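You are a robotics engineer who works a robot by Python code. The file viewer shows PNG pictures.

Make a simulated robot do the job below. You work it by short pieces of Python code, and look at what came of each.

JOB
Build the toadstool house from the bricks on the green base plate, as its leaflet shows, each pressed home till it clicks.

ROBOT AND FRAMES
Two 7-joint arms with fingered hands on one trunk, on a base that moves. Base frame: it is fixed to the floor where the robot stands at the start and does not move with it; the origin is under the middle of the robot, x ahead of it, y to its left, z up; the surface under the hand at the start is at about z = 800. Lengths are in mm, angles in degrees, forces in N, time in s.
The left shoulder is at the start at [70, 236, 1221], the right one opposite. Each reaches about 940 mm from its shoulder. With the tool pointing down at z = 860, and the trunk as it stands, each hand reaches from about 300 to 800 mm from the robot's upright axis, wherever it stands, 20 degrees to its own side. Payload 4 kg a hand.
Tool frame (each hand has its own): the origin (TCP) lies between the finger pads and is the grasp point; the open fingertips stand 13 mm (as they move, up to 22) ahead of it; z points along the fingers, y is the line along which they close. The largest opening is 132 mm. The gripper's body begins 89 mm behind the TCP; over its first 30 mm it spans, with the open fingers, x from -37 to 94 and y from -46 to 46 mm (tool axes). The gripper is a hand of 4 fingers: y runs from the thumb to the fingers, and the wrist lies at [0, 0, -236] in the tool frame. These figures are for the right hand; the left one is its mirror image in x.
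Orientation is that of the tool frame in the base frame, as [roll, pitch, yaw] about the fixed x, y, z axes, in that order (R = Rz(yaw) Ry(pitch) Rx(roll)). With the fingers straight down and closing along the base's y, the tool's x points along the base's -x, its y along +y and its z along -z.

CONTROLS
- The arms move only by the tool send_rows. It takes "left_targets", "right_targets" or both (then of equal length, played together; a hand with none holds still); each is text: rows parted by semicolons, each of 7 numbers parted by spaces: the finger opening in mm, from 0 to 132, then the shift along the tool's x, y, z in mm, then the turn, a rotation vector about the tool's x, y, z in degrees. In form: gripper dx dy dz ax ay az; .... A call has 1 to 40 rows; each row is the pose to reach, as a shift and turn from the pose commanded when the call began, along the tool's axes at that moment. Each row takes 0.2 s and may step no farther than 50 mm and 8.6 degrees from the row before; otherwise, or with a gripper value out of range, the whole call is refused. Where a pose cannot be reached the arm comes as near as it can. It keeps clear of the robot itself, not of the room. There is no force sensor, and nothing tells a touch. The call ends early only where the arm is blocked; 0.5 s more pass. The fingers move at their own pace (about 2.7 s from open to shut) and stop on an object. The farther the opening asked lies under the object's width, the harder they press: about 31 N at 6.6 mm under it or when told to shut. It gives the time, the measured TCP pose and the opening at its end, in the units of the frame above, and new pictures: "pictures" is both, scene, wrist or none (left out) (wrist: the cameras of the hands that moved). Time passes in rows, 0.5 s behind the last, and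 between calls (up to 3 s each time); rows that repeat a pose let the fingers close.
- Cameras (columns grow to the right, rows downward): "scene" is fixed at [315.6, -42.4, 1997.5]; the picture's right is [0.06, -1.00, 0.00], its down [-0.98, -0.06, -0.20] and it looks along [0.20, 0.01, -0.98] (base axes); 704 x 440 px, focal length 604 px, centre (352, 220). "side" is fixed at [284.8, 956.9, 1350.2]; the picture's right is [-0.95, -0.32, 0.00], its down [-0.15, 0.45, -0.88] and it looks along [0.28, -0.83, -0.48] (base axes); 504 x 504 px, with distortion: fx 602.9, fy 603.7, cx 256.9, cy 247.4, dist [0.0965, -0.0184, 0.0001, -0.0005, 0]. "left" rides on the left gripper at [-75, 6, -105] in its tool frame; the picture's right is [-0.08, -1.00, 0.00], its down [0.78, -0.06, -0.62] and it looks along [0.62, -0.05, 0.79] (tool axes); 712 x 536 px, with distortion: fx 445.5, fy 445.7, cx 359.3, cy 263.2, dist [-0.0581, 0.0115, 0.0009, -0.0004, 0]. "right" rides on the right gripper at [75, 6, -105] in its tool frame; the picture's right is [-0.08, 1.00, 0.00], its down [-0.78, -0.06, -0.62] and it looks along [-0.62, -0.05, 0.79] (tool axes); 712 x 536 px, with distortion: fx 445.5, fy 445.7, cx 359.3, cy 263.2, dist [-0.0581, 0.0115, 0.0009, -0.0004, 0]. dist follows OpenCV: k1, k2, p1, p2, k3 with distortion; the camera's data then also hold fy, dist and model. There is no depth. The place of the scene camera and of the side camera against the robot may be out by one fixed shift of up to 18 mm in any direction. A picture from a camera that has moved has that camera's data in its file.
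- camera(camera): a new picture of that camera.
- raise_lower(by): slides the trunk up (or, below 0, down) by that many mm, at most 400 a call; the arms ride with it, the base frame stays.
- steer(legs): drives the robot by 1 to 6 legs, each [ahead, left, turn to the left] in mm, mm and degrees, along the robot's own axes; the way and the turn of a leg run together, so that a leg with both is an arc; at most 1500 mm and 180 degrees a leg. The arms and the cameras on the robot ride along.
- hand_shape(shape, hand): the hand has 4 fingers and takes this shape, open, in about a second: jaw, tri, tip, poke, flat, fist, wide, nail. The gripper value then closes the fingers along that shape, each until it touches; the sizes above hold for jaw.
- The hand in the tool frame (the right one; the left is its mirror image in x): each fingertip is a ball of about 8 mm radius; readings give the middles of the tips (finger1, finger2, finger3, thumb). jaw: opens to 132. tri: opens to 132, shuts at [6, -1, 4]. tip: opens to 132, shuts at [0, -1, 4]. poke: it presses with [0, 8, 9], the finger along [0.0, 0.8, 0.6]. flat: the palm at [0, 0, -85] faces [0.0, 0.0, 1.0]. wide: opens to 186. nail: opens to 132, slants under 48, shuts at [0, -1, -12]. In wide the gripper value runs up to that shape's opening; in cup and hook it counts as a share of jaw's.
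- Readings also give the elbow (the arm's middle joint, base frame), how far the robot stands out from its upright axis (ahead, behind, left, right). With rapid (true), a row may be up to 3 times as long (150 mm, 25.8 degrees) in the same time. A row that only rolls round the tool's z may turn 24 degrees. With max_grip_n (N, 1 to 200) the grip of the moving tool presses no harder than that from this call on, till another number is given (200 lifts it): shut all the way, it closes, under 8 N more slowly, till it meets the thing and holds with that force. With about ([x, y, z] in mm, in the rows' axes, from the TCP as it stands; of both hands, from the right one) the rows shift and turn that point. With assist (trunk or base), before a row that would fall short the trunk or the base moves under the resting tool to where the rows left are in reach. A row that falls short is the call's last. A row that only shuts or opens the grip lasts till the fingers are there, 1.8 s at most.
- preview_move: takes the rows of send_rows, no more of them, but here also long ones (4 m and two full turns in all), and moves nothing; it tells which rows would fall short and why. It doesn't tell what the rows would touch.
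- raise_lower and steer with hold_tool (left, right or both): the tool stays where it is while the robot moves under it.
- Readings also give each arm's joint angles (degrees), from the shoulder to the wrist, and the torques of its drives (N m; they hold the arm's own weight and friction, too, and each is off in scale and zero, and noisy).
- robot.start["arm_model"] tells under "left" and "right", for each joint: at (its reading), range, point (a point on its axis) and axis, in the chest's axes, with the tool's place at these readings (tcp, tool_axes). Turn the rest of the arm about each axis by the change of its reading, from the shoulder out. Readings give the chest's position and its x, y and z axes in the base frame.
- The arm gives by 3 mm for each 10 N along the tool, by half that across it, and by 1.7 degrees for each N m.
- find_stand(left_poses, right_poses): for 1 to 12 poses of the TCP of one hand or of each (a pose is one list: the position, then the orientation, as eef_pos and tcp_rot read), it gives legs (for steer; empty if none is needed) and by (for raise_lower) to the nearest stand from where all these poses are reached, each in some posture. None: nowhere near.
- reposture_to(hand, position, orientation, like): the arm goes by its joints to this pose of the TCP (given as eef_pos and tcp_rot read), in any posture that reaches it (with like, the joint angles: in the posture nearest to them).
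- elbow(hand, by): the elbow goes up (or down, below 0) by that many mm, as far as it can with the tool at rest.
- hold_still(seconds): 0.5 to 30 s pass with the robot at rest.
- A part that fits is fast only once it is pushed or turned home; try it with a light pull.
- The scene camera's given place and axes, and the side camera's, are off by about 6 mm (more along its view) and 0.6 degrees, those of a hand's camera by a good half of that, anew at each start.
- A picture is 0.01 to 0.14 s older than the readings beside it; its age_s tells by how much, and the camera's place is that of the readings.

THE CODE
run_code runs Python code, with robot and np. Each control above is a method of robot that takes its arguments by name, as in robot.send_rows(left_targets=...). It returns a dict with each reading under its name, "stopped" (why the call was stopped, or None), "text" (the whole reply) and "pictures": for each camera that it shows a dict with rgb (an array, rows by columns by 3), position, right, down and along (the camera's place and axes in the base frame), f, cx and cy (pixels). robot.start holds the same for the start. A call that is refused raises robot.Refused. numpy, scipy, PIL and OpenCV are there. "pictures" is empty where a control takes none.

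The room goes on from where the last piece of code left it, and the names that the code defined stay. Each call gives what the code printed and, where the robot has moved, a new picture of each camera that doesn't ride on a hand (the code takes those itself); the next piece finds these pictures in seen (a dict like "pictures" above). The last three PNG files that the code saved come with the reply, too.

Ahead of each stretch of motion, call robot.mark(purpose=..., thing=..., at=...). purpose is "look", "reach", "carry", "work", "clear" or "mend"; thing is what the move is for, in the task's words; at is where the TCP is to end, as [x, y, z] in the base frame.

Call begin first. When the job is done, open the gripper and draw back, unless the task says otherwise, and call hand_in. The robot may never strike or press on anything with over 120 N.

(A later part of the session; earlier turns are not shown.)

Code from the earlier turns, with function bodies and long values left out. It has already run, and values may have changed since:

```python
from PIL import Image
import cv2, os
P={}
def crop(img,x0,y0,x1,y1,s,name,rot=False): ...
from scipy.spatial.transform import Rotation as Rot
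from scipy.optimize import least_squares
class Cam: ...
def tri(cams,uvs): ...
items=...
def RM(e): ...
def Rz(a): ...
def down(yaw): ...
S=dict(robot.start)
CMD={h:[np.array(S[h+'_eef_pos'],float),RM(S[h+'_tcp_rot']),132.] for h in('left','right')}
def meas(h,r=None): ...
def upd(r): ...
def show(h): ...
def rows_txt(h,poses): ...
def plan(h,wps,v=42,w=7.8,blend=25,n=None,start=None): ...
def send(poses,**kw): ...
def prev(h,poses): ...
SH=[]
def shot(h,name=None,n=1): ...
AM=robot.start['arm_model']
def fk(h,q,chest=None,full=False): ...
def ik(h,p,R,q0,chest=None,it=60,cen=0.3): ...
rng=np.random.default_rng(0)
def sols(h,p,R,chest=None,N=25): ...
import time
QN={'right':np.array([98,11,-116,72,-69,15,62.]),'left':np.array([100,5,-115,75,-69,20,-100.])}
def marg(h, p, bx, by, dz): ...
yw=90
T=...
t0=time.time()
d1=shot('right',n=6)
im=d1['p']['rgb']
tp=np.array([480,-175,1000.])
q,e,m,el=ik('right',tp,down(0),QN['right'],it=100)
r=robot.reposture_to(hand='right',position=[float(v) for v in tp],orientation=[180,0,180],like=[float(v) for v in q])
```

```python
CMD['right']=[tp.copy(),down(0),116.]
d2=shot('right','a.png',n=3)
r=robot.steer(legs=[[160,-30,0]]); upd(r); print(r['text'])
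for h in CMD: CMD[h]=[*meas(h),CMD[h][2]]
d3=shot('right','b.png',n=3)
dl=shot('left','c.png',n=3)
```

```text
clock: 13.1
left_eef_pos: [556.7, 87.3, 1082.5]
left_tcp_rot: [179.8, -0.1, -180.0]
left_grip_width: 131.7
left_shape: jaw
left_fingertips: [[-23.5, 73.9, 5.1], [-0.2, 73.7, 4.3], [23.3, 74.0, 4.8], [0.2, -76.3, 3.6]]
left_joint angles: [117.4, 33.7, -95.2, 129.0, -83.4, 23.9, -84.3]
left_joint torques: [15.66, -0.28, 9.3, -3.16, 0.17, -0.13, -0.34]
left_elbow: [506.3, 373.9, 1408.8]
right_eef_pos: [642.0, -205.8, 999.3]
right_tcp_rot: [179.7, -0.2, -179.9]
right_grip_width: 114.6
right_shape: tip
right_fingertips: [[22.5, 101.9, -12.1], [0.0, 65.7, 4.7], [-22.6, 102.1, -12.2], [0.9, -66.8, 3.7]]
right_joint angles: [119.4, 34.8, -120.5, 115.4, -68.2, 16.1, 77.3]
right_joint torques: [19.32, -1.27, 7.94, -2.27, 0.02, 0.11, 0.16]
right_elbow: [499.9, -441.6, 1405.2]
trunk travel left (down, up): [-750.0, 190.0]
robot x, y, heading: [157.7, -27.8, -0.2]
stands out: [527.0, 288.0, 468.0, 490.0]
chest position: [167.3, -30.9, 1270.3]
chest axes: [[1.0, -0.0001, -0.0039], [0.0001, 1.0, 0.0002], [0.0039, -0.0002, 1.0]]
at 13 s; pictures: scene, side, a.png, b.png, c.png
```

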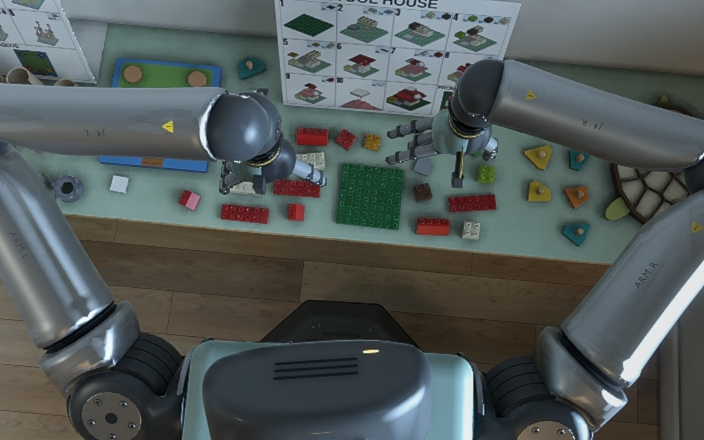

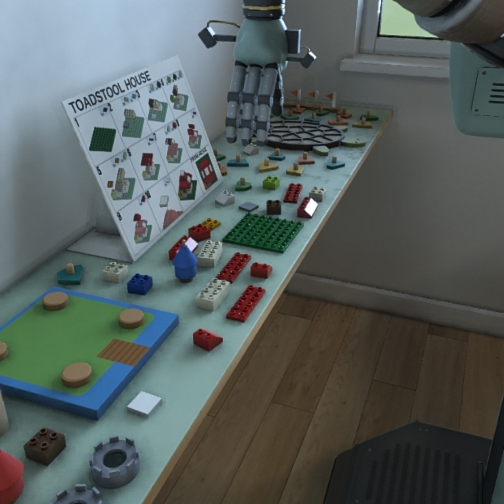

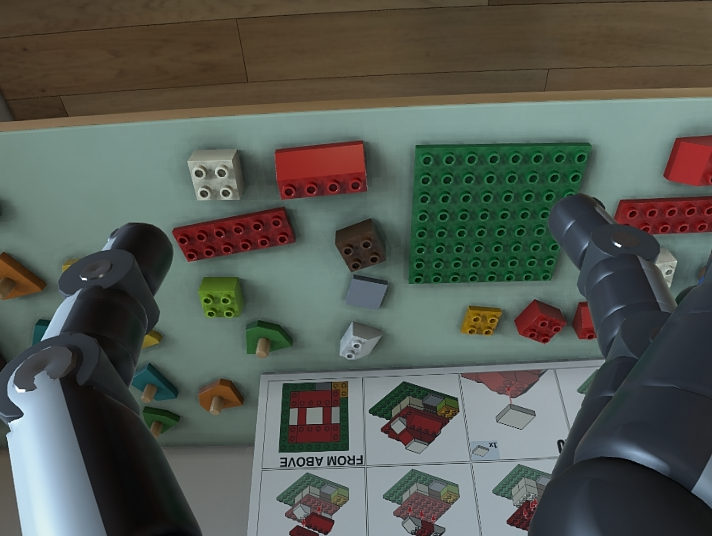

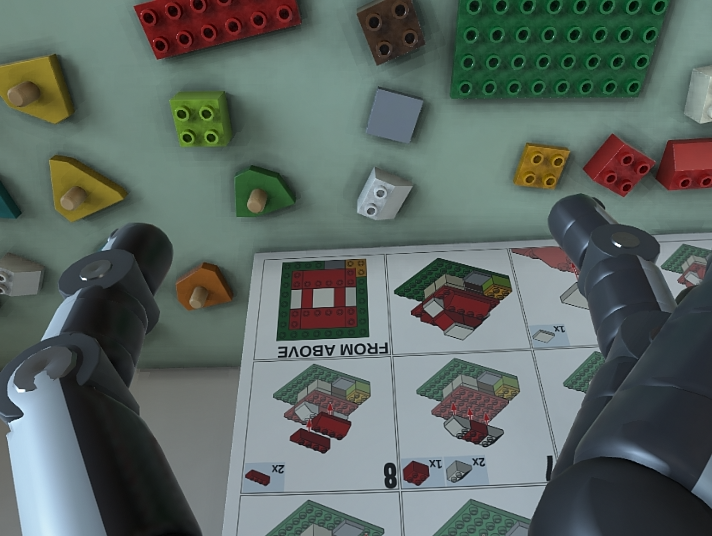

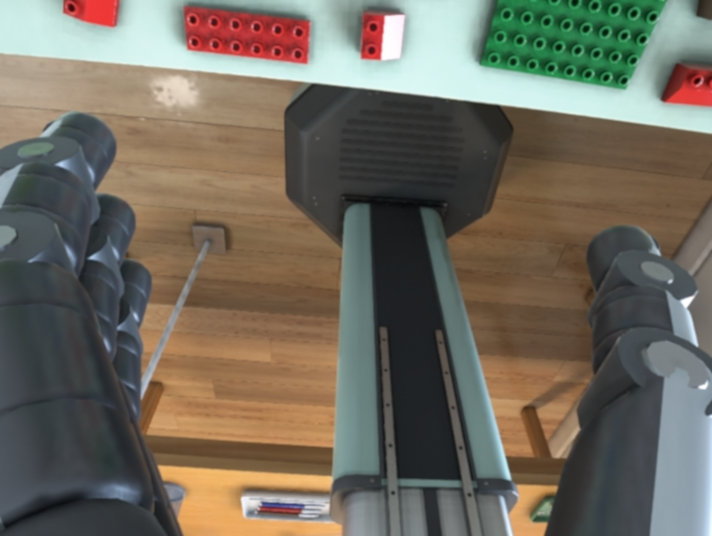

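```python
from scipy.ndimage import map_coordinates, gaussian_filter
from scipy.spatial import ConvexHull
DIM=dict(H=19.2,h=6.4,sh=4.0,ro=4.7,ri=3.0,gap=0.2,toe=3.4,flat=16.,hb=6.4)
TYPES={'base':(8,8,'hb',1,0),'b24':(4,2,'H',1,0),'b22':(2,2,'H',1,0),'p22':(2,2,'h',1,0),'p26':(6,2,'h',1,0),'t22':(2,2,'h',0,0),'s22':(2,2,'H',1,1),'s24':(4,2,'H',1,1)}
def geom(t,D=None):
    D=D or DIM; nx,ny,hk,st,sl=TYPES[t]; a=nx*8-D['gap']/2; b=ny*8-D['gap']/2; H=D[hk]
    prof=[(-b,0),(b,0),(b,H),(16-D['flat'],H),(-b,D['toe'])] if sl else [(-b,0),(b,0),(b,H),(-b,H)]
    m=len(prof); V=np.array([(x,y,z) for x in(-a,a) for y,z in prof])
    pl=[(np.array([-1.,0,0]),a),(np.array([1.,0,0]),a)]; E=[]
    for k in range(m):
        p,q=np.array(prof[k]),np.array(prof[(k+1)%m]); d=q-p; n=np.array([0,d[1],-d[0]]); n/=np.linalg.norm(n); pl.append((n,n[1:]@p))
        E+= [(k,(k+1)%m,0,2+k),(m+k,m+(k+1)%m,1,2+k),(k,m+k,2+k,2+(k-1)%m)]
    studs=np.array([((i-(nx-1)/2)*16,(j-(ny-1)/2)*16,H) for i in range(nx) for j in range(ny) if st and (not sl or j==1)]).reshape(-1,3)
    return V,np.array([p[0] for p in pl]),np.array([p[1] for p in pl]),E,studs
_sc={}
def samples(t,D=None):
    if D is None and (t,tuple(DIM.values())) in _sc: return _sc[(t,tuple(DIM.values()))]
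    D_=D or DIM; V,N,O,E,studs=geom(t,D_); V0=geom(t,DIM0)[0]; Pt=[];Tn=[];K=[];F=[]
    for a,b,f1,f2 in E:
        L=np.linalg.norm(V0[b]-V0[a]); n=max(1,int(L/2.0))
        for s in (np.arange(n)+.5)/n:
            if min(s,1-s)*L<1.0: continue
            Pt.append(V[a]+(V[b]-V[a])*s); Tn.append((V[b]-V[a])/L); K.append(3 if V0[a][2]+V0[b][2]<.01 else 0); F.append((f1,f2))
    for c in studs:
        for k,r_ in((1,D_['ri']),(2,D_['ro'])):
            for th in np.arange(12)*np.pi/6+.13*k:
                Pt.append(c+[r_*np.cos(th),r_*np.sin(th),D_['sh']]); Tn.append((-np.sin(th),np.cos(th),0)); K.append(k); F.append((0,0))
    out=np.array(Pt),np.array(Tn),np.array(K),np.array(F)
    if D is None: _sc[(t,tuple(DIM.values()))]=out
    return out
DIM0=dict(DIM)
def occl(X,cpos,t,p,R,studs_too=True):
    V,N,O,E,studs=geom(t); x=(X-p)@R; d=(cpos-p)@R-x; d/=np.linalg.norm(d,axis=1)[:,None]
    num=(O-0.12)[None]-x@N.T; den=d@N.T
    with np.errstate(all='ignore'): tt=num/den
    t0=np.where(den<0,tt,-1e9).max(1); t1=np.where(den>0,tt,1e9).min(1)
    hit=(t1>np.maximum(t0,0.05))
    if len(studs) and studs_too:
        H=studs[0,2]; ta=np.maximum((H-x[:,2])/d[:,2],0); tb=(H+DIM['sh']-.15-x[:,2])/d[:,2]; ok=tb>ta
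        if ok.any():
            i=np.where(ok)[0]; rel=studs[None,:,:2]-x[i,None,:2]; dd=d[i,None,:2]
            ts=np.clip((rel*dd).sum(2)/((dd*dd).sum(2)+1e-9),ta[i,None],tb[i,None])
            hit[i]|=(np.linalg.norm(rel-dd*ts[...,None],axis=2)<DIM['ro']+.7).any(1)
    return hit
MNT0={'right':(np.array([75,6,-105.]),None),'left':(np.array([-75,6,-105.]),None)}
for h in MNT0:
    s_=[x for x in SH if x['h']==h][-1]; c=Cam(s_['p']); p,R=s_['T']
    MNT0[h]=(R.T@(c.pos-p),R.T@c.R); print(h,MNT0[h])
MNT={h:(MNT0[h][0].copy(),MNT0[h][1].copy()) for h in MNT0}
def camof(s,M=None):
    if 'T' not in s: return Cam(s['p'])
    m=(M or MNT)[s['h']]; p,R=s['T']; return Cam(s['p'],p+R@m[0],R@m[1])
def fingmask(s):
    m=np.zeros(s['p']['rgb'].shape[:2],np.uint8)
    if 'T' not in s: return m
    c=Cam(s['p'],*MNT[s['h']])
    for t in s['tips']:
        sg=1 if t[1]>0 else -1
        knee=np.array([t[0],sg*(abs(t[1])*.72+26),t[2]-48]) 
        for a,b,r0,r1 in((t,knee,9.5,15),(knee,np.array([t[0],sg*38,-85]),15,16)):
            for u in np.linspace(0,1,14):
                X=a+(b-a)*u; z=(X-c.pos)@c.R[:,2]
                if z<30: continue
                uv=c.proj(X)[0]
                if np.abs(uv).max()<3000: cv2.circle(m,(int(uv[0]),int(uv[1])),int((r0+(r1-r0)*u)*446/z),1,-1)
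    return m
def prep(s):
    if 'f' not in s:
        s['f']=np.stack([gaussian_filter(np.sqrt(s['p']['rgb'][...,k].astype(np.float32)+8)*16,0.7) for k in range(3)],-1)
        s['m']=fingmask(s)
    return s
def visible(s,cam,t,p,R,others=()):
    Pt,Tn,K,F=samples(t); V,N,O,E,_=geom(t); X=Pt@R.T+p
    v=(cam.pos-p)@R-Pt; v/=np.linalg.norm(v,axis=1)[:,None]
    c1=(N[F[:,0]]*v).sum(1); c2=(N[F[:,1]]*v).sum(1)
    ok=(K==1)|(K==2)|(np.maximum(c1,c2)>0.12)
    ok&=((X-cam.pos)@cam.R[:,2])>30
    uv=cam.proj(X); Hh,Ww=s['m'].shape
    ok&=(uv[:,0]>5)&(uv[:,0]<Ww-6)&(uv[:,1]>5)&(uv[:,1]<Hh-6)
    i=np.where(ok)[0]; i=i[s['m'][uv[i,1].astype(int),uv[i,0].astype(int)]==0]
    if len(i): i=i[~occl(X[i],cam.pos,t,p,R)]
    for o in others:
        if len(i): i=i[~occl(X[i],cam.pos,*o)]
    return i
def search(s,cam,t,p,R,i,rad):
    Pt,Tn,K,F=samples(t); X=Pt[i]@R.T+p; uv=cam.proj(X); tg=cam.proj(X+Tn[i]@R.T*.2)-uv; tg/=np.linalg.norm(tg,axis=1)[:,None]
    n=np.c_[tg[:,1],-tg[:,0]]
    out=cam.proj(X+np.cross(Tn[i],[0,0,1])@R.T*.2)-uv; n*=np.where(((out*n).sum(1)<0)&((K[i]==1)|(K[i]==2)),-1,1)[:,None]
    o=np.arange(-rad-1,rad+1.01,.25); pr=0
    for w in(-.8,0,.8):
        q=uv[:,None]+n[:,None]*o[None,:,None]+tg[:,None]*w
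        pr=pr+np.stack([map_coordinates(s['f'][...,k],[q[...,1],q[...,0]],order=1,mode='nearest') for k in range(3)],-1)/3
    g=(pr[:,4:]-pr[:,:-4]); o=o[2:-2]; mag=np.linalg.norm(g,axis=2); gs=g.sum(2)/1.732
    k=K[i][:,None]; mag=np.where(k==1,np.maximum(gs,0),np.where(k==2,np.maximum(-gs,0),mag))
    pk=np.zeros_like(mag); pk[:,1:-1]=mag[:,1:-1]*((mag[:,1:-1]>=mag[:,:-2])&(mag[:,1:-1]>=mag[:,2:]))
    j=np.clip((pk*np.exp(-.5*(o/(rad*.7))**2)).argmax(1),1,len(o)-2); a=np.arange(len(i))
    y0,y1,y2=mag[a,j-1],mag[a,j],mag[a,j+1]; off=o[j]+.25*np.clip(.5*(y0-y2)/(y0-2*y1+y2-1e-9),-.5,.5)
    w=np.clip((pk[a,j]-2)/10,0,1)*np.where(K[i]==3,.5,1)
    return uv+n*off[:,None],n,w
def coarse(s,cam,t,p,R,others=(),rxy=6,ryaw=8,step=1.,sy=2.):
    i=visible(s,cam,t,p,R,others); Pt,Tn,K,F=samples(t)
    if len(i)<8: return p,R
    if len(i)>500: i=rng.choice(i,500,replace=False)
    sc=446/np.linalg.norm(p-cam.pos); sg=max(.5,.45*step*sc)
    gx=np.stack([gaussian_filter(s['f'][...,k],sg,order=(0,1)) for k in range(3)],-1); gy=np.stack([gaussian_filter(s['f'][...,k],sg,order=(1,0)) for k in range(3)],-1)
    best=(-1e9,); g=np.arange(-rxy,rxy+.01,step); D=np.array([(a,b,0) for a in g for b in g]); Hh,Ww=s['m'].shape
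    for ya in np.arange(-ryaw,ryaw+.01,sy):
        R2=Rz(ya)@R; X=Pt[i]@R2.T+p; uv=cam.proj(X); tg=cam.proj(X+Tn[i]@R2.T*.2)-uv; tg/=np.linalg.norm(tg,axis=1)[:,None]; n=np.c_[tg[:,1],-tg[:,0]]
        out=cam.proj(X+np.cross(Tn[i],[0,0,1])@R2.T*.2)-uv; n*=np.where((out*n).sum(1)<0,-1,1)[:,None]
        q=cam.proj((X[None]+D[:,None]).reshape(-1,3)).round().astype(int).reshape(len(D),-1,2); qx=q[...,0].clip(0,Ww-1); qy=q[...,1].clip(0,Hh-1)
        G=gx[qy,qx]*n[None,:,0,None]+gy[qy,qx]*n[None,:,1,None]; k=K[i][None]; gs=G.sum(2)/1.732
        m=np.where(k==1,gs,np.where(k==2,-gs,np.linalg.norm(G,axis=2))); m=np.tanh(m*sg/8).sum(1)
        if m.max()>best[0]: best=(m.max(),p+D[m.argmax()],R2)
    return best[1],best[2]
def fit(s,t,p,R,others=(),dof='xyw',cam=None,co=None,prior=None,rads=(4,3,2,1.5,1.5)):
    prep(s); cam=cam or camof(s); p=np.array(p,float)
    if co: p,R=coarse(s,cam,t,p,R,others,*co)
    Pt=samples(t)[0]; ix=['xyzuvw'.index(c) for c in dof]; p00,R00=p.copy(),R.copy()
    for rad in rads:
        i=visible(s,cam,t,p,R,others)
        if len(i)<8: return p,R,dict(n=0,rms=9)
        uv,n,w=search(s,cam,t,p,R,i,rad)
        def ap(x):
            z=np.zeros(6); z[ix]=x; return p+z[:3],Rot.from_rotvec(z[3:],degrees=True).as_matrix()@R
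        def res(x):
            p2,R2=ap(x); e=((cam.proj(Pt[i]@R2.T+p2)-uv)*n).sum(1); e=np.sign(e)*np.sqrt(np.log1p((e/(rad*.35))**2))*rad*.35*w
            if prior is not None: e=np.r_[e,(np.r_[p2-p00,Rot.from_matrix(R2@R00.T).as_rotvec(degrees=True)]/np.array(prior))]
            return e
        o=least_squares(res,np.zeros(len(ix)),diff_step=None,max_nfev=12); p,R=ap(o.x)
    e=((cam.proj(Pt[i]@R.T+p)-uv)*n).sum(1)
    return p,R,dict(n=int((w>.3).sum()),N=len(i),rms=round(float(np.sqrt((e*e*w).sum()/(w.sum()+1e-9))),2),i=i,uv=uv,nn=n,w=w)
def yawof(R): return np.degrees(np.arctan2(R[1,0],R[0,0]))
def draw(s,objs,name,cam=None,box=None,sc=2):
    prep(s); cam=cam or camof(s); x0,y0,x1,y1=box or (0,0,*s['m'].shape[::-1])
    im=cv2.resize(s['p']['rgb'][y0:y1,x0:x1],None,fx=sc,fy=sc,interpolation=cv2.INTER_CUBIC)
    for k,o in enumerate(objs):
        i=visible(s,cam,*o,others=[q for j,q in enumerate(objs) if j!=k and np.linalg.norm(q[1]-o[1])<130])
        if len(i):
            for u in (cam.proj(samples(o[0])[0][i]@o[2].T+o[1])-[x0,y0]+.5)*sc-.5: cv2.circle(im,(int(round(u[0])),int(round(u[1]))),1,(0,255,255) if o[0]!='base' else (255,0,255),-1)
    Image.fromarray(im).save(name)
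ZT=800.
c=camof(d2)
W={}
init={'base':('base',(505,213),807,-3),'w22a':('b22',(214,181),819,-4),'br_a':('b22',(363,250),819,18),'lime':('b22',(220,302),819,0),'gtile':('t22',(367,293),806,-15),'yel':('p22',(483,320),806,-10),'p3':('p26',(235,236),806,6),'rs4b':('s24',(323,177),819,2),'ws1':('s22',(359,345),819,-30),'r22':('b22',(543,323),819,-30)}
for k,(t,uv,z,ya) in init.items():
    p=c.back(uv,z)[0]; p[2]=ZT
    if k=='base': p[:2]=605,-80
    R=Rz(ya-90) if k!='ws1' else Rz(ya+180)
    p,R,inf=fit(d2,t,p,R,co=(7,16,1,2) if k!='base' else (6,2,1,1))
    W[k]=[t,p,R]; print(k,p,round(yawof(R),1),inf['n'],inf['rms'])
draw(d2,list(W.values()),'a.png',box=(160,120,620,380),sc=4)
```

```text
right (array([  74.76,    6.08, -104.61]), array([[-0.08, -0.78, -0.61],
       [ 1.  , -0.06, -0.05],
       [ 0.  , -0.62,  0.79]]))
left (array([ -73.82,    6.36, -104.11]), array([[-0.08,  0.78,  0.62],
       [-1.  , -0.06, -0.05],
       [-0.  , -0.62,  0.79]]))
base [604.58 -79.68 800.  ] -93.1 1679 0.47
w22a [ 545.23 -284.68  800.  ] -93.6 199 0.41
br_a [ 617.15 -184.81  800.  ] -71.3 178 0.49
lime [ 663.97 -313.51  800.  ] -94.4 187 0.45
gtile [ 674.39 -184.81  800.  ] -109.4 76 0.48
yel [719.09 -77.67 800.  ] -100.9 173 0.67
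p3 [ 602.93 -288.1   800.  ] -82.6 443 0.42
rs4b [ 547.73 -208.26  800.  ] -88.4 250 0.54
ws1 [ 734.11 -193.38  800.  ] 151.2 165 0.67
r22 [719.   -22.51 800.  ] -120.6 184 0.55
at 13 s; pictures: a.png
```

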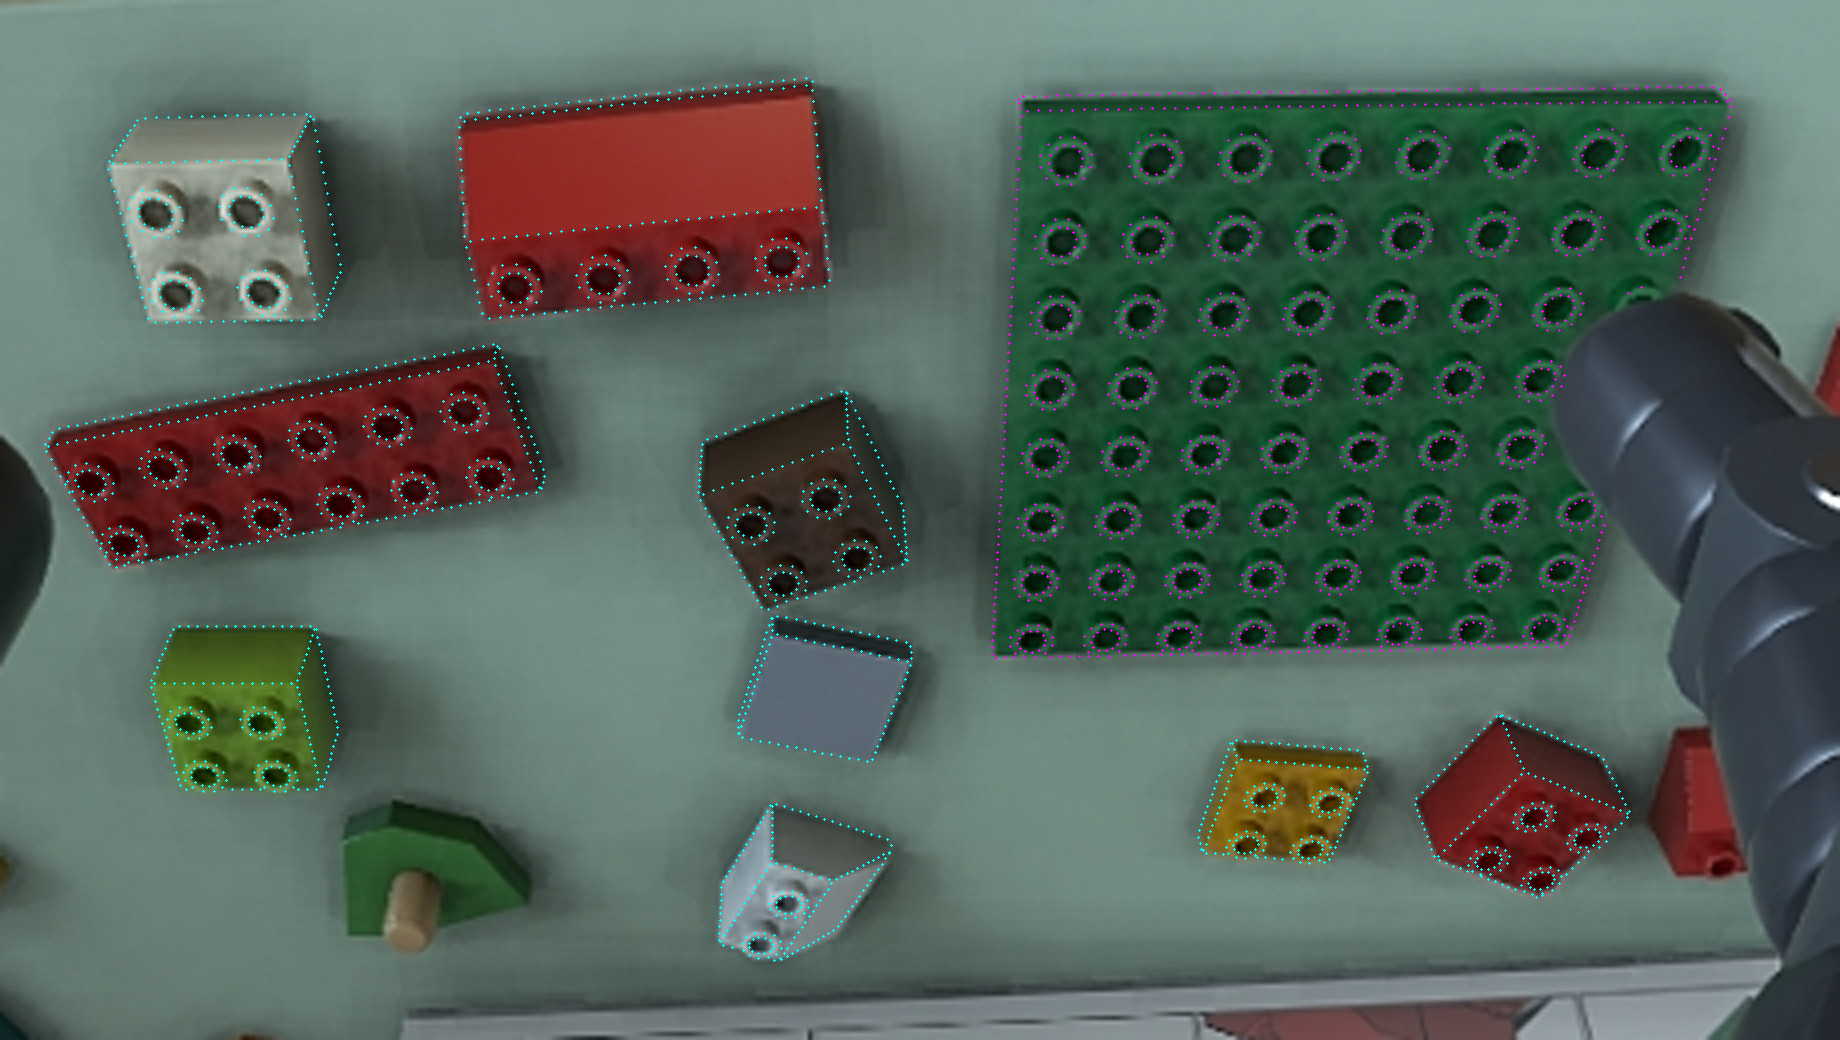

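```python
s0=dict(h='right',p=P['right'],T=meas('right',robot.start),tips=np.array(robot.start['right_fingertips']),id=-1)
for s in [s0]+SH:
    c=Cam(s['p']); p,R=s['T']; print(s['h'],R.T@(c.pos-p),Rot.from_matrix(MNT0[s['h']][1].T@R.T@c.R).as_rotvec(degrees=True))
def bundle(shots,objs,dims=(),fixz=True,it=4,sp=1.0,sr=0.3,verbose=True,rads=(4,2.5,2,1.5,1.5)):
    """free per-shot cameras (weak prior), objects x,y,yaw, dims"""
    for s in shots: prep(s); s.setdefault('cam',camof(s))
    keys=list(objs)
    for rad in rads[:it]:
        ob=[]
        for si,s in enumerate(shots):
            for ki,k in enumerate(keys):
                t,p,R=objs[k]
                if k in s.get('skip',()): continue
                i=visible(s,s['cam'],t,p,R,[objs[q] for q in keys if q!=k and np.linalg.norm(objs[q][1]-p)<110 and q not in s.get('skip',())])
                if len(i)<25: continue
                ob.append((si,ki,i,*search(s,s['cam'],t,p,R,i,rad)))
        ns=len(shots); nk=len(keys); c0=[camof(s) for s in shots]
        def un(x):
            cams=[Cam(s['p'],s['cam'].pos+x[6*j:6*j+3],Rot.from_rotvec(x[6*j+3:6*j+6],degrees=True).as_matrix()@s['cam'].R) for j,s in enumerate(shots)]
            o=[(objs[k][1]+[x[6*ns+3*j],x[6*ns+3*j+1],0],Rz(x[6*ns+3*j+2])@objs[k][2]) for j,k in enumerate(keys)]
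            D=dict(DIM)
            for j,d_ in enumerate(dims): D[d_]+=x[6*ns+3*nk+j]
            return cams,o,D
        cache={}
        def res(x):
            cams,o,D=un(x); E=[]; key=tuple(D.values())
            for si,ki,i,uv,n,w in ob:
                t=objs[keys[ki]][0]
                if (t,key) not in cache: cache[(t,key)]=samples(t,D)[0]
                e=((cams[si].proj(cache[(t,key)][i]@o[ki][1].T+o[ki][0])-uv)*n).sum(1)
                E.append(np.sign(e)*np.sqrt(np.log1p((e/(rad*.35))**2))*rad*.35*w)
            for c,cc in zip(cams,c0): E.append(np.r_[(c.pos-cc.pos)/sp,Rot.from_matrix(c.R@cc.R.T).as_rotvec(degrees=True)/sr]*.5)
            E.append(x[6*ns:]*.01)
            return np.concatenate(E)
        o_=least_squares(res,np.zeros(6*ns+3*nk+len(dims)),max_nfev=5)
        cams,o,D=un(o_.x); DIM.update(D)
        for s,c in zip(shots,cams): s['cam']=c
        for k,(p,R) in zip(keys,o): objs[k][1]=p; objs[k][2]=R
    if verbose:
        print('rms',np.sqrt(np.mean(o_.fun**2)),{k:round(v,2) for k,v in DIM.items()})
        for s in shots:
            p,R=s['T']; print(s['id'],s['h'],'cam in tool',R.T@(s['cam'].pos-p),Rot.from_matrix(R.T@s['cam'].R@MNT0[s['h']][1].T).as_rotvec(degrees=True))
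        for k in keys: print(k,objs[k][1],round(yawof(objs[k][2]),2))
t0=time.time()
bundle([s0,d1,d2,d3],W,dims=('H','h','sh','ro','ri','gap','toe','flat','hb'))
print(time.time()-t0)
```

```text
right [  74.38    4.   -105.67] [-0.09  0.14  0.16]
right [  76.33    6.31 -104.  ] [-0.1   0.17  0.2 ]
right [  76.33    6.31 -104.  ] [-0.1   0.17  0.2 ]
right [  75.8     5.15 -105.67] [-0.14  0.14  0.12]
right [  74.76    6.08 -104.61] [-0.  0.  0.]
left [ -73.82    6.36 -104.11] [-0.  0. -0.]
rms 0.24121750305363865 {'H': np.float64(18.26), 'h': np.float64(5.44), 'sh': np.float64(4.38), 'ro': np.float64(4.67), 'ri': np.float64(2.75), 'gap': np.float64(0.44), 'toe': np.float64(6.22), 'flat': np.float64(15.93), 'hb': np.float64(5.51)}
-1 right cam in tool [  74.61    4.86 -105.11] [-0.32 -0.09  0.06]
1 right cam in tool [  74.31    7.2  -104.05] [-0.07  0.09  0.  ]
2 right cam in tool [  75.63    5.79 -104.6 ] [-0.28 -0.16  0.03]
3 right cam in tool [  74.49    6.46 -104.86] [-0.19 -0.    0.09]
base [605.49 -78.2  800.  ] -93.13
w22a [ 545.34 -283.88  800.  ] -93.87
br_a [ 618.04 -183.97  800.  ] -71.13
lime [ 664.48 -312.92  800.  ] -94.6
gtile [ 675.55 -183.62  800.  ] -108.88
yel [721.36 -75.84 800.  ] -101.24
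p3 [ 603.34 -287.26  800.  ] -82.69
rs4b [ 548.29 -207.32  800.  ] -88.55
ws1 [ 735.19 -192.86  800.  ] 151.02
r22 [721.38 -20.54 800.  ] -120.6
18.205125093460083
at 13 s; pictures: none, as the robot has not moved
```

```python
print(DIM)
DIM.update(H=18.3,h=5.5,hb=5.5,sh=4.4,ro=4.67,ri=2.75,gap=.4,toe=6.2,flat=15.95)
def Tavg(s):
    c=Cam(s['p']); p,R=s['T']; m=NOM[s['h']]
    R2=c.R@m[1].T; Rm=Rot.from_matrix([R,R2]).mean().as_matrix(); return (p+c.pos-Rm@m[0])/2,Rm
NOM={}
for h,sg in(('right',1),('left',-1)):
    al=np.array([-.6155*sg,-.0493,.7866]); al/=np.linalg.norm(al); ri=np.array([-.0797,.9968*sg*1,0])*np.array([1,1,1]); 
    ri=np.array([-.0797,sg*.9968,0]); ri-=al*(ri@al); ri/=np.linalg.norm(ri); NOM[h]=(np.array([75.*sg,6,-105]),np.c_[ri,np.cross(al,ri),al]); print(NOM[h][1].T, Rot.from_matrix(MNT0[h][1].T@NOM[h][1]).as_rotvec(degrees=True))
MNT={h:(NOM[h][0].copy(),NOM[h][1].copy()) for h in NOM}; MNT0=dict(NOM)
for s in [s0]+SH: s['Traw']=s['T']; s['T']=Tavg(s)
_shot=shot
def shot(h,name=None,n=3):
    s=_shot(h,name,n)
    if 'T' in s: s['Traw']=s['T']; s['T']=Tavg(s)
    return s
def add(k,t,s,uv,z,ya,co=(7,16,1,2)):
    c=s.get('cam') or camof(s); p=c.back(uv,z)[0]; p[2]=ZT
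    p,R,inf=fit(s,t,p,Rz(ya),cam=c,co=co); W[k]=[t,p,R]; print(k,p,round(yawof(R),1),inf['n'],inf['rms'])
add('w24a','b24',d1,(637,177),818,-88)
add('p1','p26',d1,(668,117),806,-95,co=(14,10,1,2))
add('rs2a','s22',dl,(383,37),812,-4)
add('p2','p26',dl,(246,35),806,-95)
add('rs4a','s24',d3,(707,168),812,-93,co=(16,8,1,2))
sc0=dict(h='scene',p=P['scene'],id='sc'); sd0=dict(h='side',p=P['side'],id='sd')
def calfix(s,off):
    prep(s); c=Cam(s['p']); c=Cam(s['p'],c.pos+off,c.R)
    for rad in (4,3,2,2,1.5):
        ob=[]
        for k,(t,p,R) in W.items():
            i=visible(s,c,t,p,R); i=i[np.isin(samples(t)[2][i],(0,3))]
            if len(i)>10: ob.append((samples(t)[0][i]@R.T+p,*search(s,c,t,p,R,i,rad)))
        X,uv,n,w=[np.concatenate(a) for a in zip(*ob)]
        mk=lambda x:Cam(s['p'],c.pos+x[:3],Rot.from_rotvec(x[3:],degrees=True).as_matrix()@c.R)
        o=least_squares(lambda x:np.r_[((mk(x).proj(X)-uv)*n).sum(1)*w,x[:3]*.05],np.zeros(6),loss='cauchy',f_scale=rad*.3); c=mk(o.x)
    s['cam']=c; print(c.pos-s['p']['position'])
calfix(sc0,np.array([0,-19,0])); calfix(sd0,np.array([-8,-13,0]))
for k,t,ya,z in(('w24b','b24',-97,818),('w22b','b22',-92,818),('br_b','b22',-92,818),('wtile','t22',-96,805),('rs2b','s22',-25,812),('ws2','s22',145,812)):
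    add(k,t,sc0,items[k],z,ya,co=(4,14,1,2))
items['blue']=(245,125); add('blue','b22',sc0,items['blue'],818,-88,co=(4,14,1,2))
draw(sc0,list(W.values()),'a.png',cam=sc0['cam'],box=(40,70,620,260),sc=3)
draw(sd0,list(W.values()),'b.png',cam=sd0['cam'],box=(0,130,350,480),sc=4)
for k,uv,z in(('tower',(268,152),835),('leafL',(283,104),800),('leafR',(482,121),800),('leafTR',(521,3),1020),('castle',(208,171),815),('castle',(220,66),815),('castle',(99,162),815)): print(k,sc0['cam'].back(uv,z))
print(tri([sc0['cam'],sd0['cam']],[(520.5,3),(177,54)]),tri([sc0['cam'],sd0['cam']],[(265,144),(183.5,240)]),tri([sc0['cam'],sd0['cam']],[(208,171),(178,314.5)]))
```

```text
{'H': np.float64(18.25777928905177), 'h': np.float64(5.437899650402507), 'sh': np.float64(4.383285027174013), 'ro': np.float64(4.665938263143189), 'ri': np.float64(2.746234636701619), 'gap': np.float64(0.44093339156630806), 'toe': np.float64(6.223187222161492), 'flat': np.float64(15.928853413208307), 'hb': np.float64(5.505596788738651)}
[[-0.08  1.    0.  ]
 [-0.78 -0.06 -0.62]
 [-0.62 -0.05  0.79]] [-0.05  0.1   0.23]
[[-0.08 -1.   -0.  ]
 [ 0.78 -0.06 -0.62]
 [ 0.62 -0.05  0.79]] [ 0.1  -0.09 -0.18]
w24a [668.24  51.6  800.  ] -81.8 334 0.41
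p1 [613.15  73.31 800.  ] -91.4 364 0.38
rs2a [560.65  70.7  800.  ] 1.3 137 0.5
p2 [552.2  176.43 800.  ] -92.6 448 0.66
rs4a [723.3   49.27 800.  ] -89.4 120 0.31
[ 5.   -8.21 16.92]
[-12.74  -2.69   8.21]
w24b [610.63 177.79 800.  ] -94.0 288 0.8
w22b [798.7  168.83 800.  ] -87.6 173 0.65
br_b [671.35 541.99 800.  ] -97.7 144 0.72
wtile [598.98 438.58 800.  ] -97.9 99 0.42
rs2b [573.03 289.56 800.  ] -18.8 108 0.38
ws2 [ 788.07 -517.74  800.  ] 145.6 109 0.63
blue [739.33 189.71 800.  ] -86.1 159 0.61
tower [[676.41 134.   835.  ]]
leafL [[794.62 116.96 800.  ]]
leafR [[ 783.45 -305.97  800.  ]]
leafTR [[ 927.85 -325.42 1020.  ]]
castle [[634.34 256.2  815.  ]]
castle [[865.21 255.17 815.  ]]
castle [[639.34 481.16 815.  ]]
[ 886.09 -306.12 1087.21] [679.48 134.62 877.75] [635.15 256.48 814.93]
at 13 s; pictures: a.png, b.png
```

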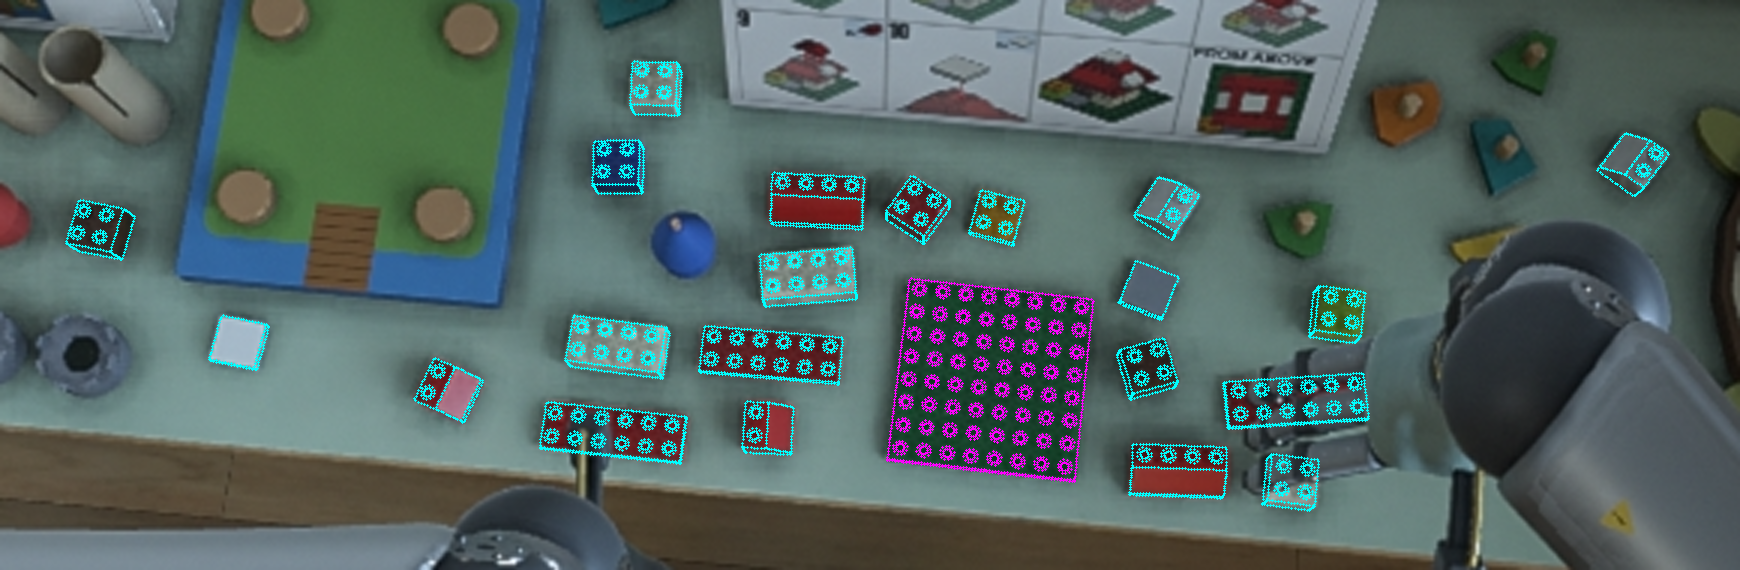

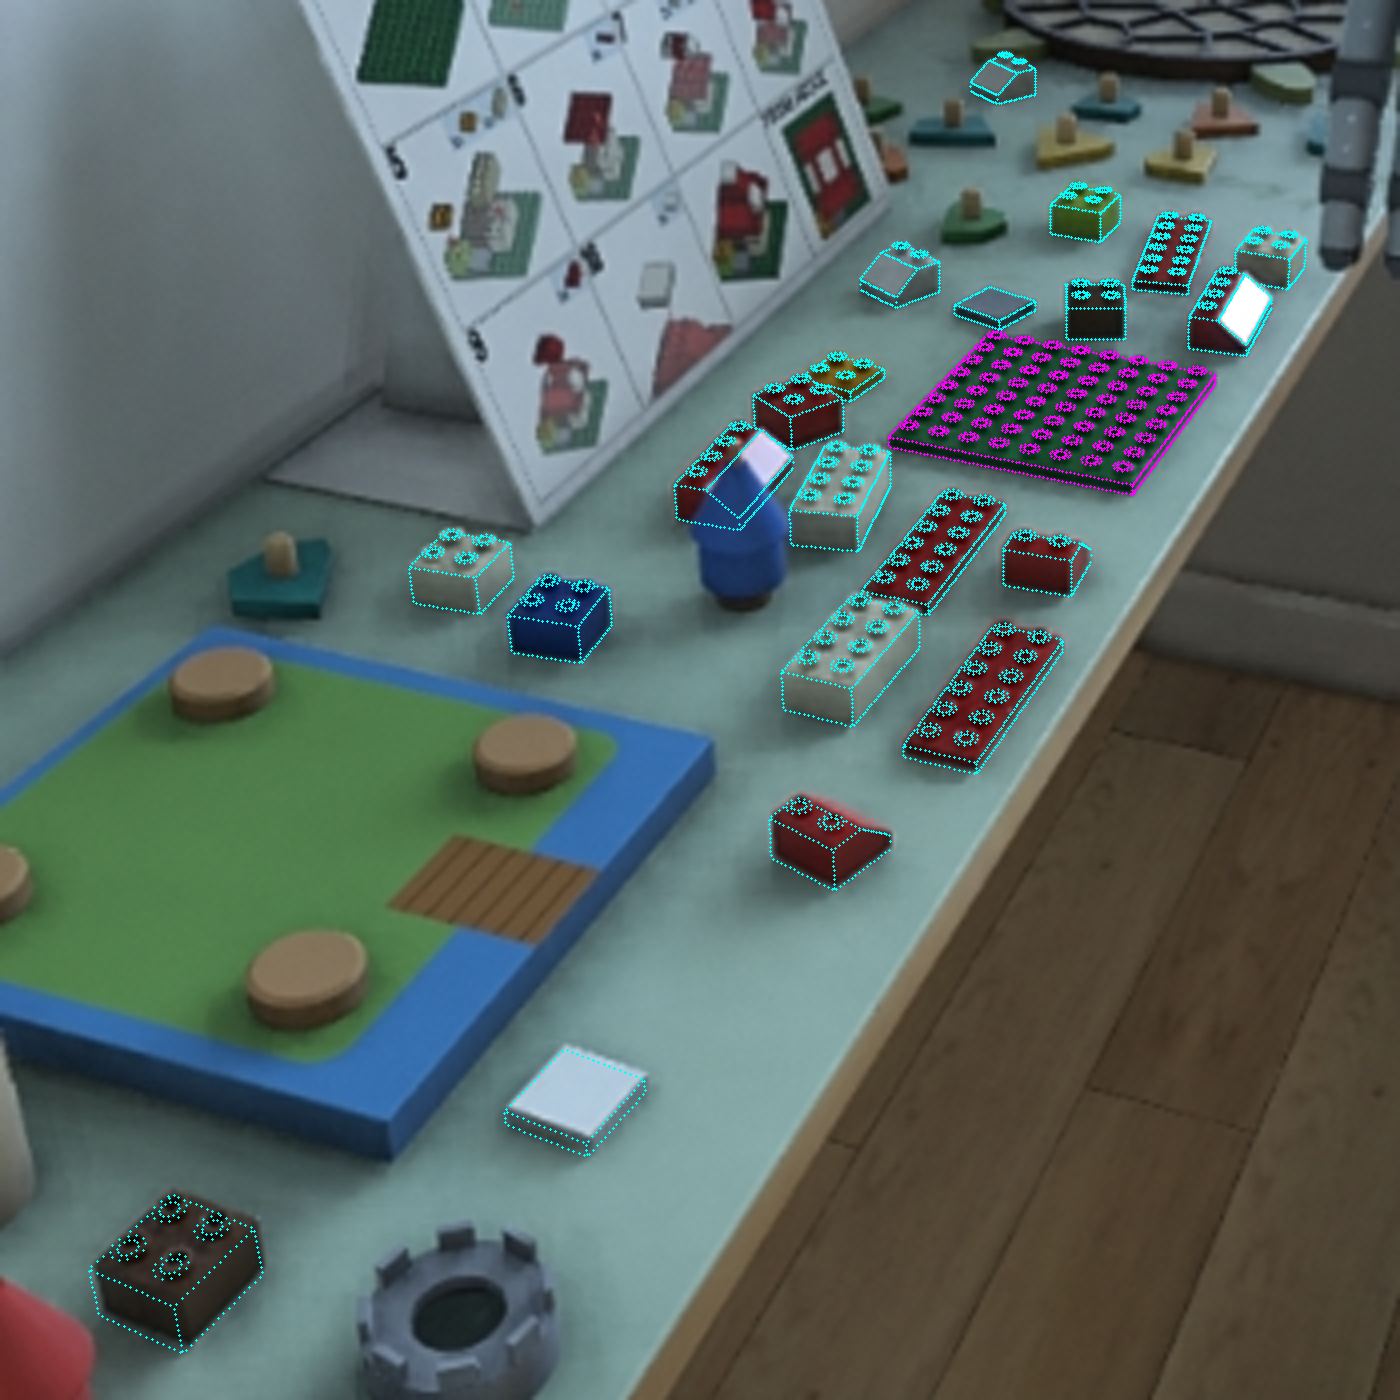

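```python
c=Cam(d3['p'],*MNT['right'])
for uv in [(618,240),(95,270),(48,365)]:
    d_=c.ray(uv)[0]; print(uv,[ (c.pos+d_*(x-c.pos[0])/d_[0]) for x in (9,12)])
print(d3['tips'],c.proj(d3['tips']))
def ok(h,poses):
    r=robot.preview_move(**{h+'_targets':rows_txt(h,poses)}); t=r['text'].split('\n')[0]
    if 'fall short' in t and 'no row' not in t: raise Exception(t)
    return t
def go(h,wps,other=None,**kw):
    pk={k:kw.pop(k) for k in('v','w','blend','n') if k in kw}
    d={h:plan(h,wps,**pk)}
    if other:
        o='left' if h=='right' else 'right'; d[o]=plan(o,other)
        n=max(len(x) for x in d.values()); pk['n']=n; d={h:plan(h,wps,**pk),o:plan(o,other,n=n)}
    for k in d: ok(k,d[k])
    return send(d,**kw)
t,p,R=W['w24a']; ya=yawof(R)+180
wl=[(p+[0,0,72],down(ya),46)]; wr=[((655,-320,950),down(-10),60)]
print(robot.preview_move(left_targets=rows_txt('left',plan('left',wl)))['text'])
robot.mark(purpose='reach',thing='white 2x4 brick',at=[668,52,820])
r=go('left',wl,other=wr)
s=shot('left','a.png'); print(s['tips'],S['right_fingertips'])
sr=shot('right','b.png')
```

```text
(618, 240) [array([  9.  ,  63.9 , -17.87]), array([ 12.  ,  61.27, -21.83])]
(95, 270) [array([  9.  , -68.42, -16.44]), array([ 12.  , -65.03, -20.47])]
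(48, 365) [array([  9.  , -63.44, -47.93]), array([ 12.  , -60.28, -50.52])]
[[ 22.5 101.9 -12.1]
 [  0.   65.7   4.7]
 [-22.6 102.1 -12.2]
 [  0.9 -66.8   3.7]] [[779.17 170.08]
 [581.14 220.36]
 [706.59 307.76]
 [141.74 248.76]]
every row is in reach
left fingertips at the last pose, as now bent (base frame): [[590.0, 64.0, 868.0], [593.0, 41.0, 868.0], [596.0, 18.0, 868.0], [741.0, 62.0, 869.0]]
left t 17.2 pos [666.1  52.  873. ] err [-2.14  0.4   1.  ] rot err [ 0.01 -0.1   0.27] grip 45.1 stopped None
right t 17.2 pos [ 655.2 -319.4  951. ] err [0.2 0.6 1. ] rot err [ 0. -0.  0.] grip 59.6 stopped None
[[-23.1  31.    4.6]
 [  0.2  31.    5.3]
 [ 23.3  31.4   4.2]
 [  0.1 -31.9   4.4]] [[22.8, 101.6, -11.3], [-0.2, 38.4, 5.2], [-23.2, 101.6, -11.4], [0.0, -38.4, 4.0]]
at 17 s; pictures: scene, side, a.png, b.png
```

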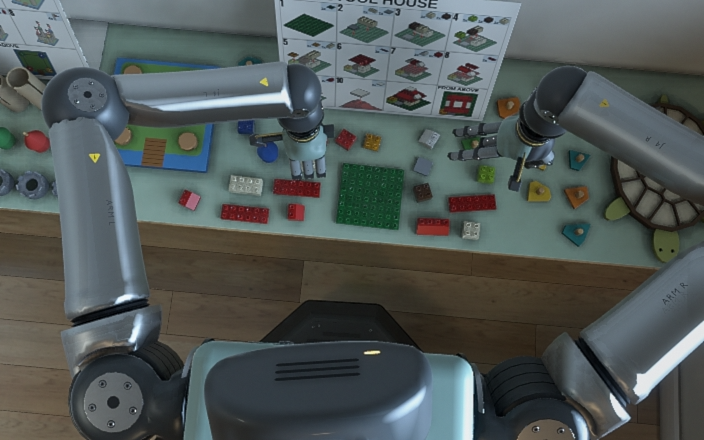

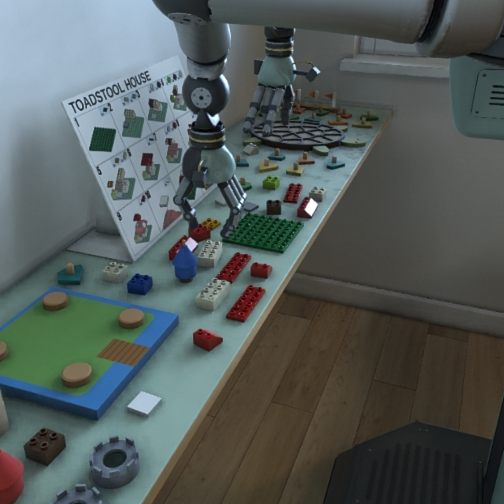

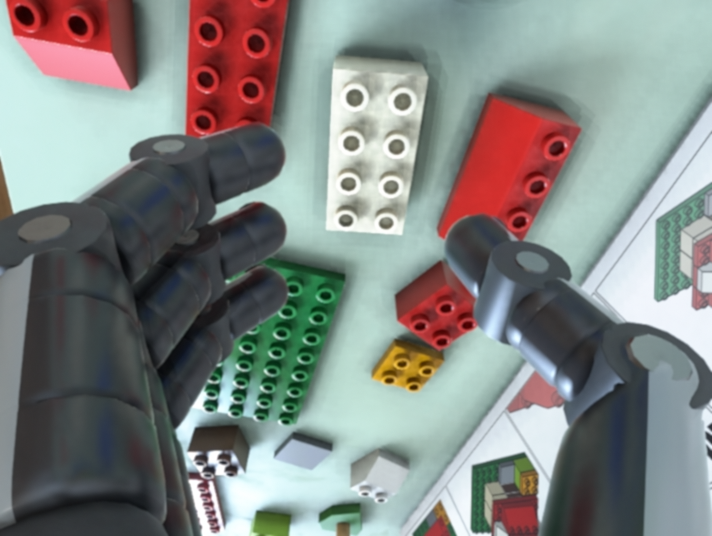

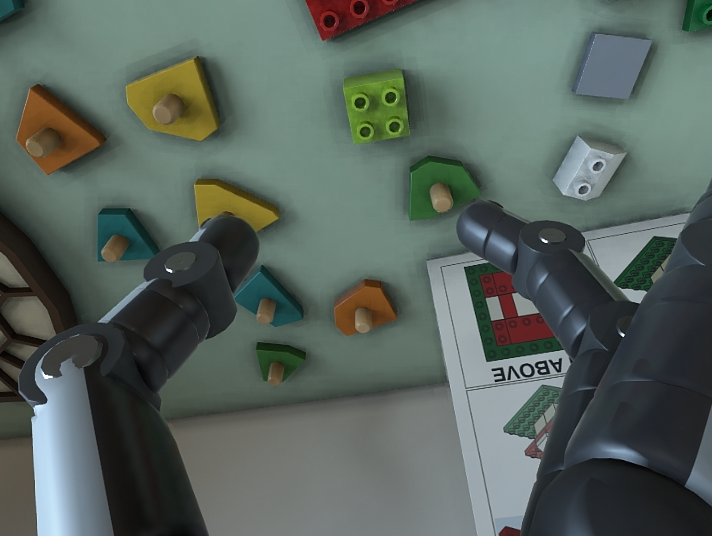

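```python
def near(k,objs=None,r=110):
    objs=objs or W
    return [objs[q] for q in objs if q!=k and np.linalg.norm(objs[q][1]-objs[k][1])<r]
def locate(s,keys,extra=(),rads=(9,6,4,2.5,2,1.5),cam=None,sp=3.,sr=.4,vb=True):
    prep(s); c0=cam or camof(s); c=c0
    for rad in rads:
        ob=[]
        for k in keys:
            t,p,R=W[k]; i=visible(s,c,t,p,R,near(k)+list(extra))
            if len(i)>8: ob.append((samples(t)[0][i]@R.T+p,*search(s,c,t,p,R,i,rad)))
        X,uv,n,w=[np.concatenate(a) for a in zip(*ob)]
        mk=lambda x:Cam(s['p'],c0.pos+x[:3],Rot.from_rotvec(x[3:],degrees=True).as_matrix()@c0.R)
        def res(x):
            e=((mk(x).proj(X)-uv)*n).sum(1)
            return np.r_[np.sign(e)*np.sqrt(np.log1p((e/(rad*.35))**2))*rad*.35*w,x[:3]/sp*2,x[3:]/sr*2]
        x0=np.r_[c.pos-c0.pos,Rot.from_matrix(c.R@c0.R.T).as_rotvec(degrees=True)]
        o=least_squares(res,x0,max_nfev=15); c=mk(o.x)
    e=((c.proj(X)-uv)*n).sum(1); s['cam']=c; p,R=s['T']
    s['mnt']=(R.T@(c.pos-p),Rot.from_matrix(R.T@c.R@NOM[s['h']][1].T).as_rotvec(degrees=True))
    if vb: print('locate n',int((w>.3).sum()),'/',len(w),'rms %.2f'%np.sqrt((e*e*w).sum()/w.sum()),'shift',o.x,'mount',*s['mnt'])
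    return c
ks=['w24a','base','r22','yel','br_a','gtile','ws1','rs4a','p1']
locate(s,ks)
draw(s,[W[k] for k in ks+['rs2a']],'a.png',cam=s['cam'])
locate(sr,['lime','gtile','ws1','p3','base'])
print(fit(s,*W['w24a'],cam=s['cam'])[:1],fit(s,*W['w24a'])[:1])
c=Cam(s['p'],*MNT['left'])
for uv,x in [((167,147),-34),((45,228),-35),((533,263),-11),((657,355),-12)]:
    d_=c.ray(uv)[0]; print(uv,c.pos+d_*(x-c.pos[0])/d_[0])
print(c.proj(s['tips']))
c=Cam(sr['p'],*MNT['right'])
for uv,x in [((550,235),11),((625,325),12),((180,262),11),((72,352),12)]:
    d_=c.ray(uv)[0]; print(uv,c.pos+d_*(x-c.pos[0])/d_[0])
print(c.proj(sr['tips']))
```

```text
locate n 1818 / 1956 rms 0.56 shift [-1.97 -5.93 -5.97  0.43 -0.15 -0.05] mount [-69.42   8.82 -99.04] [ 0.21 -0.41  0.05]
locate n 517 / 539 rms 0.40 shift [-0.55 -0.27  0.06 -0.08  0.01 -0.03] mount [  75.5     5.64 -105.06] [ 0.08 -0.    0.03]
(array([668.23,  51.66, 800.  ]),) (array([667.08,  51.34, 800.  ]),)
(167, 147) [-34.    43.39 -17.02]
(45, 228) [-35.    50.55 -50.04]
(533, 263) [-11.   -42.42 -18.71]
(657, 355) [-12.   -58.83 -48.09]
[[249.32 155.2 ]
 [255.13 227.14]
 [257.79 287.89]
 [464.46 242.4 ]]
(550, 235) [ 11.    47.23 -16.83]
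(625, 325) [ 12.    50.67 -48.14]
(180, 262) [ 11.   -44.01 -18.14]
(72, 352) [ 12.   -56.84 -47.39]
[[776.09 167.48]
 [488.44 225.75]
 [702.59 307.46]
 [232.72 244.33]]
at 17 s; pictures: a.png
```

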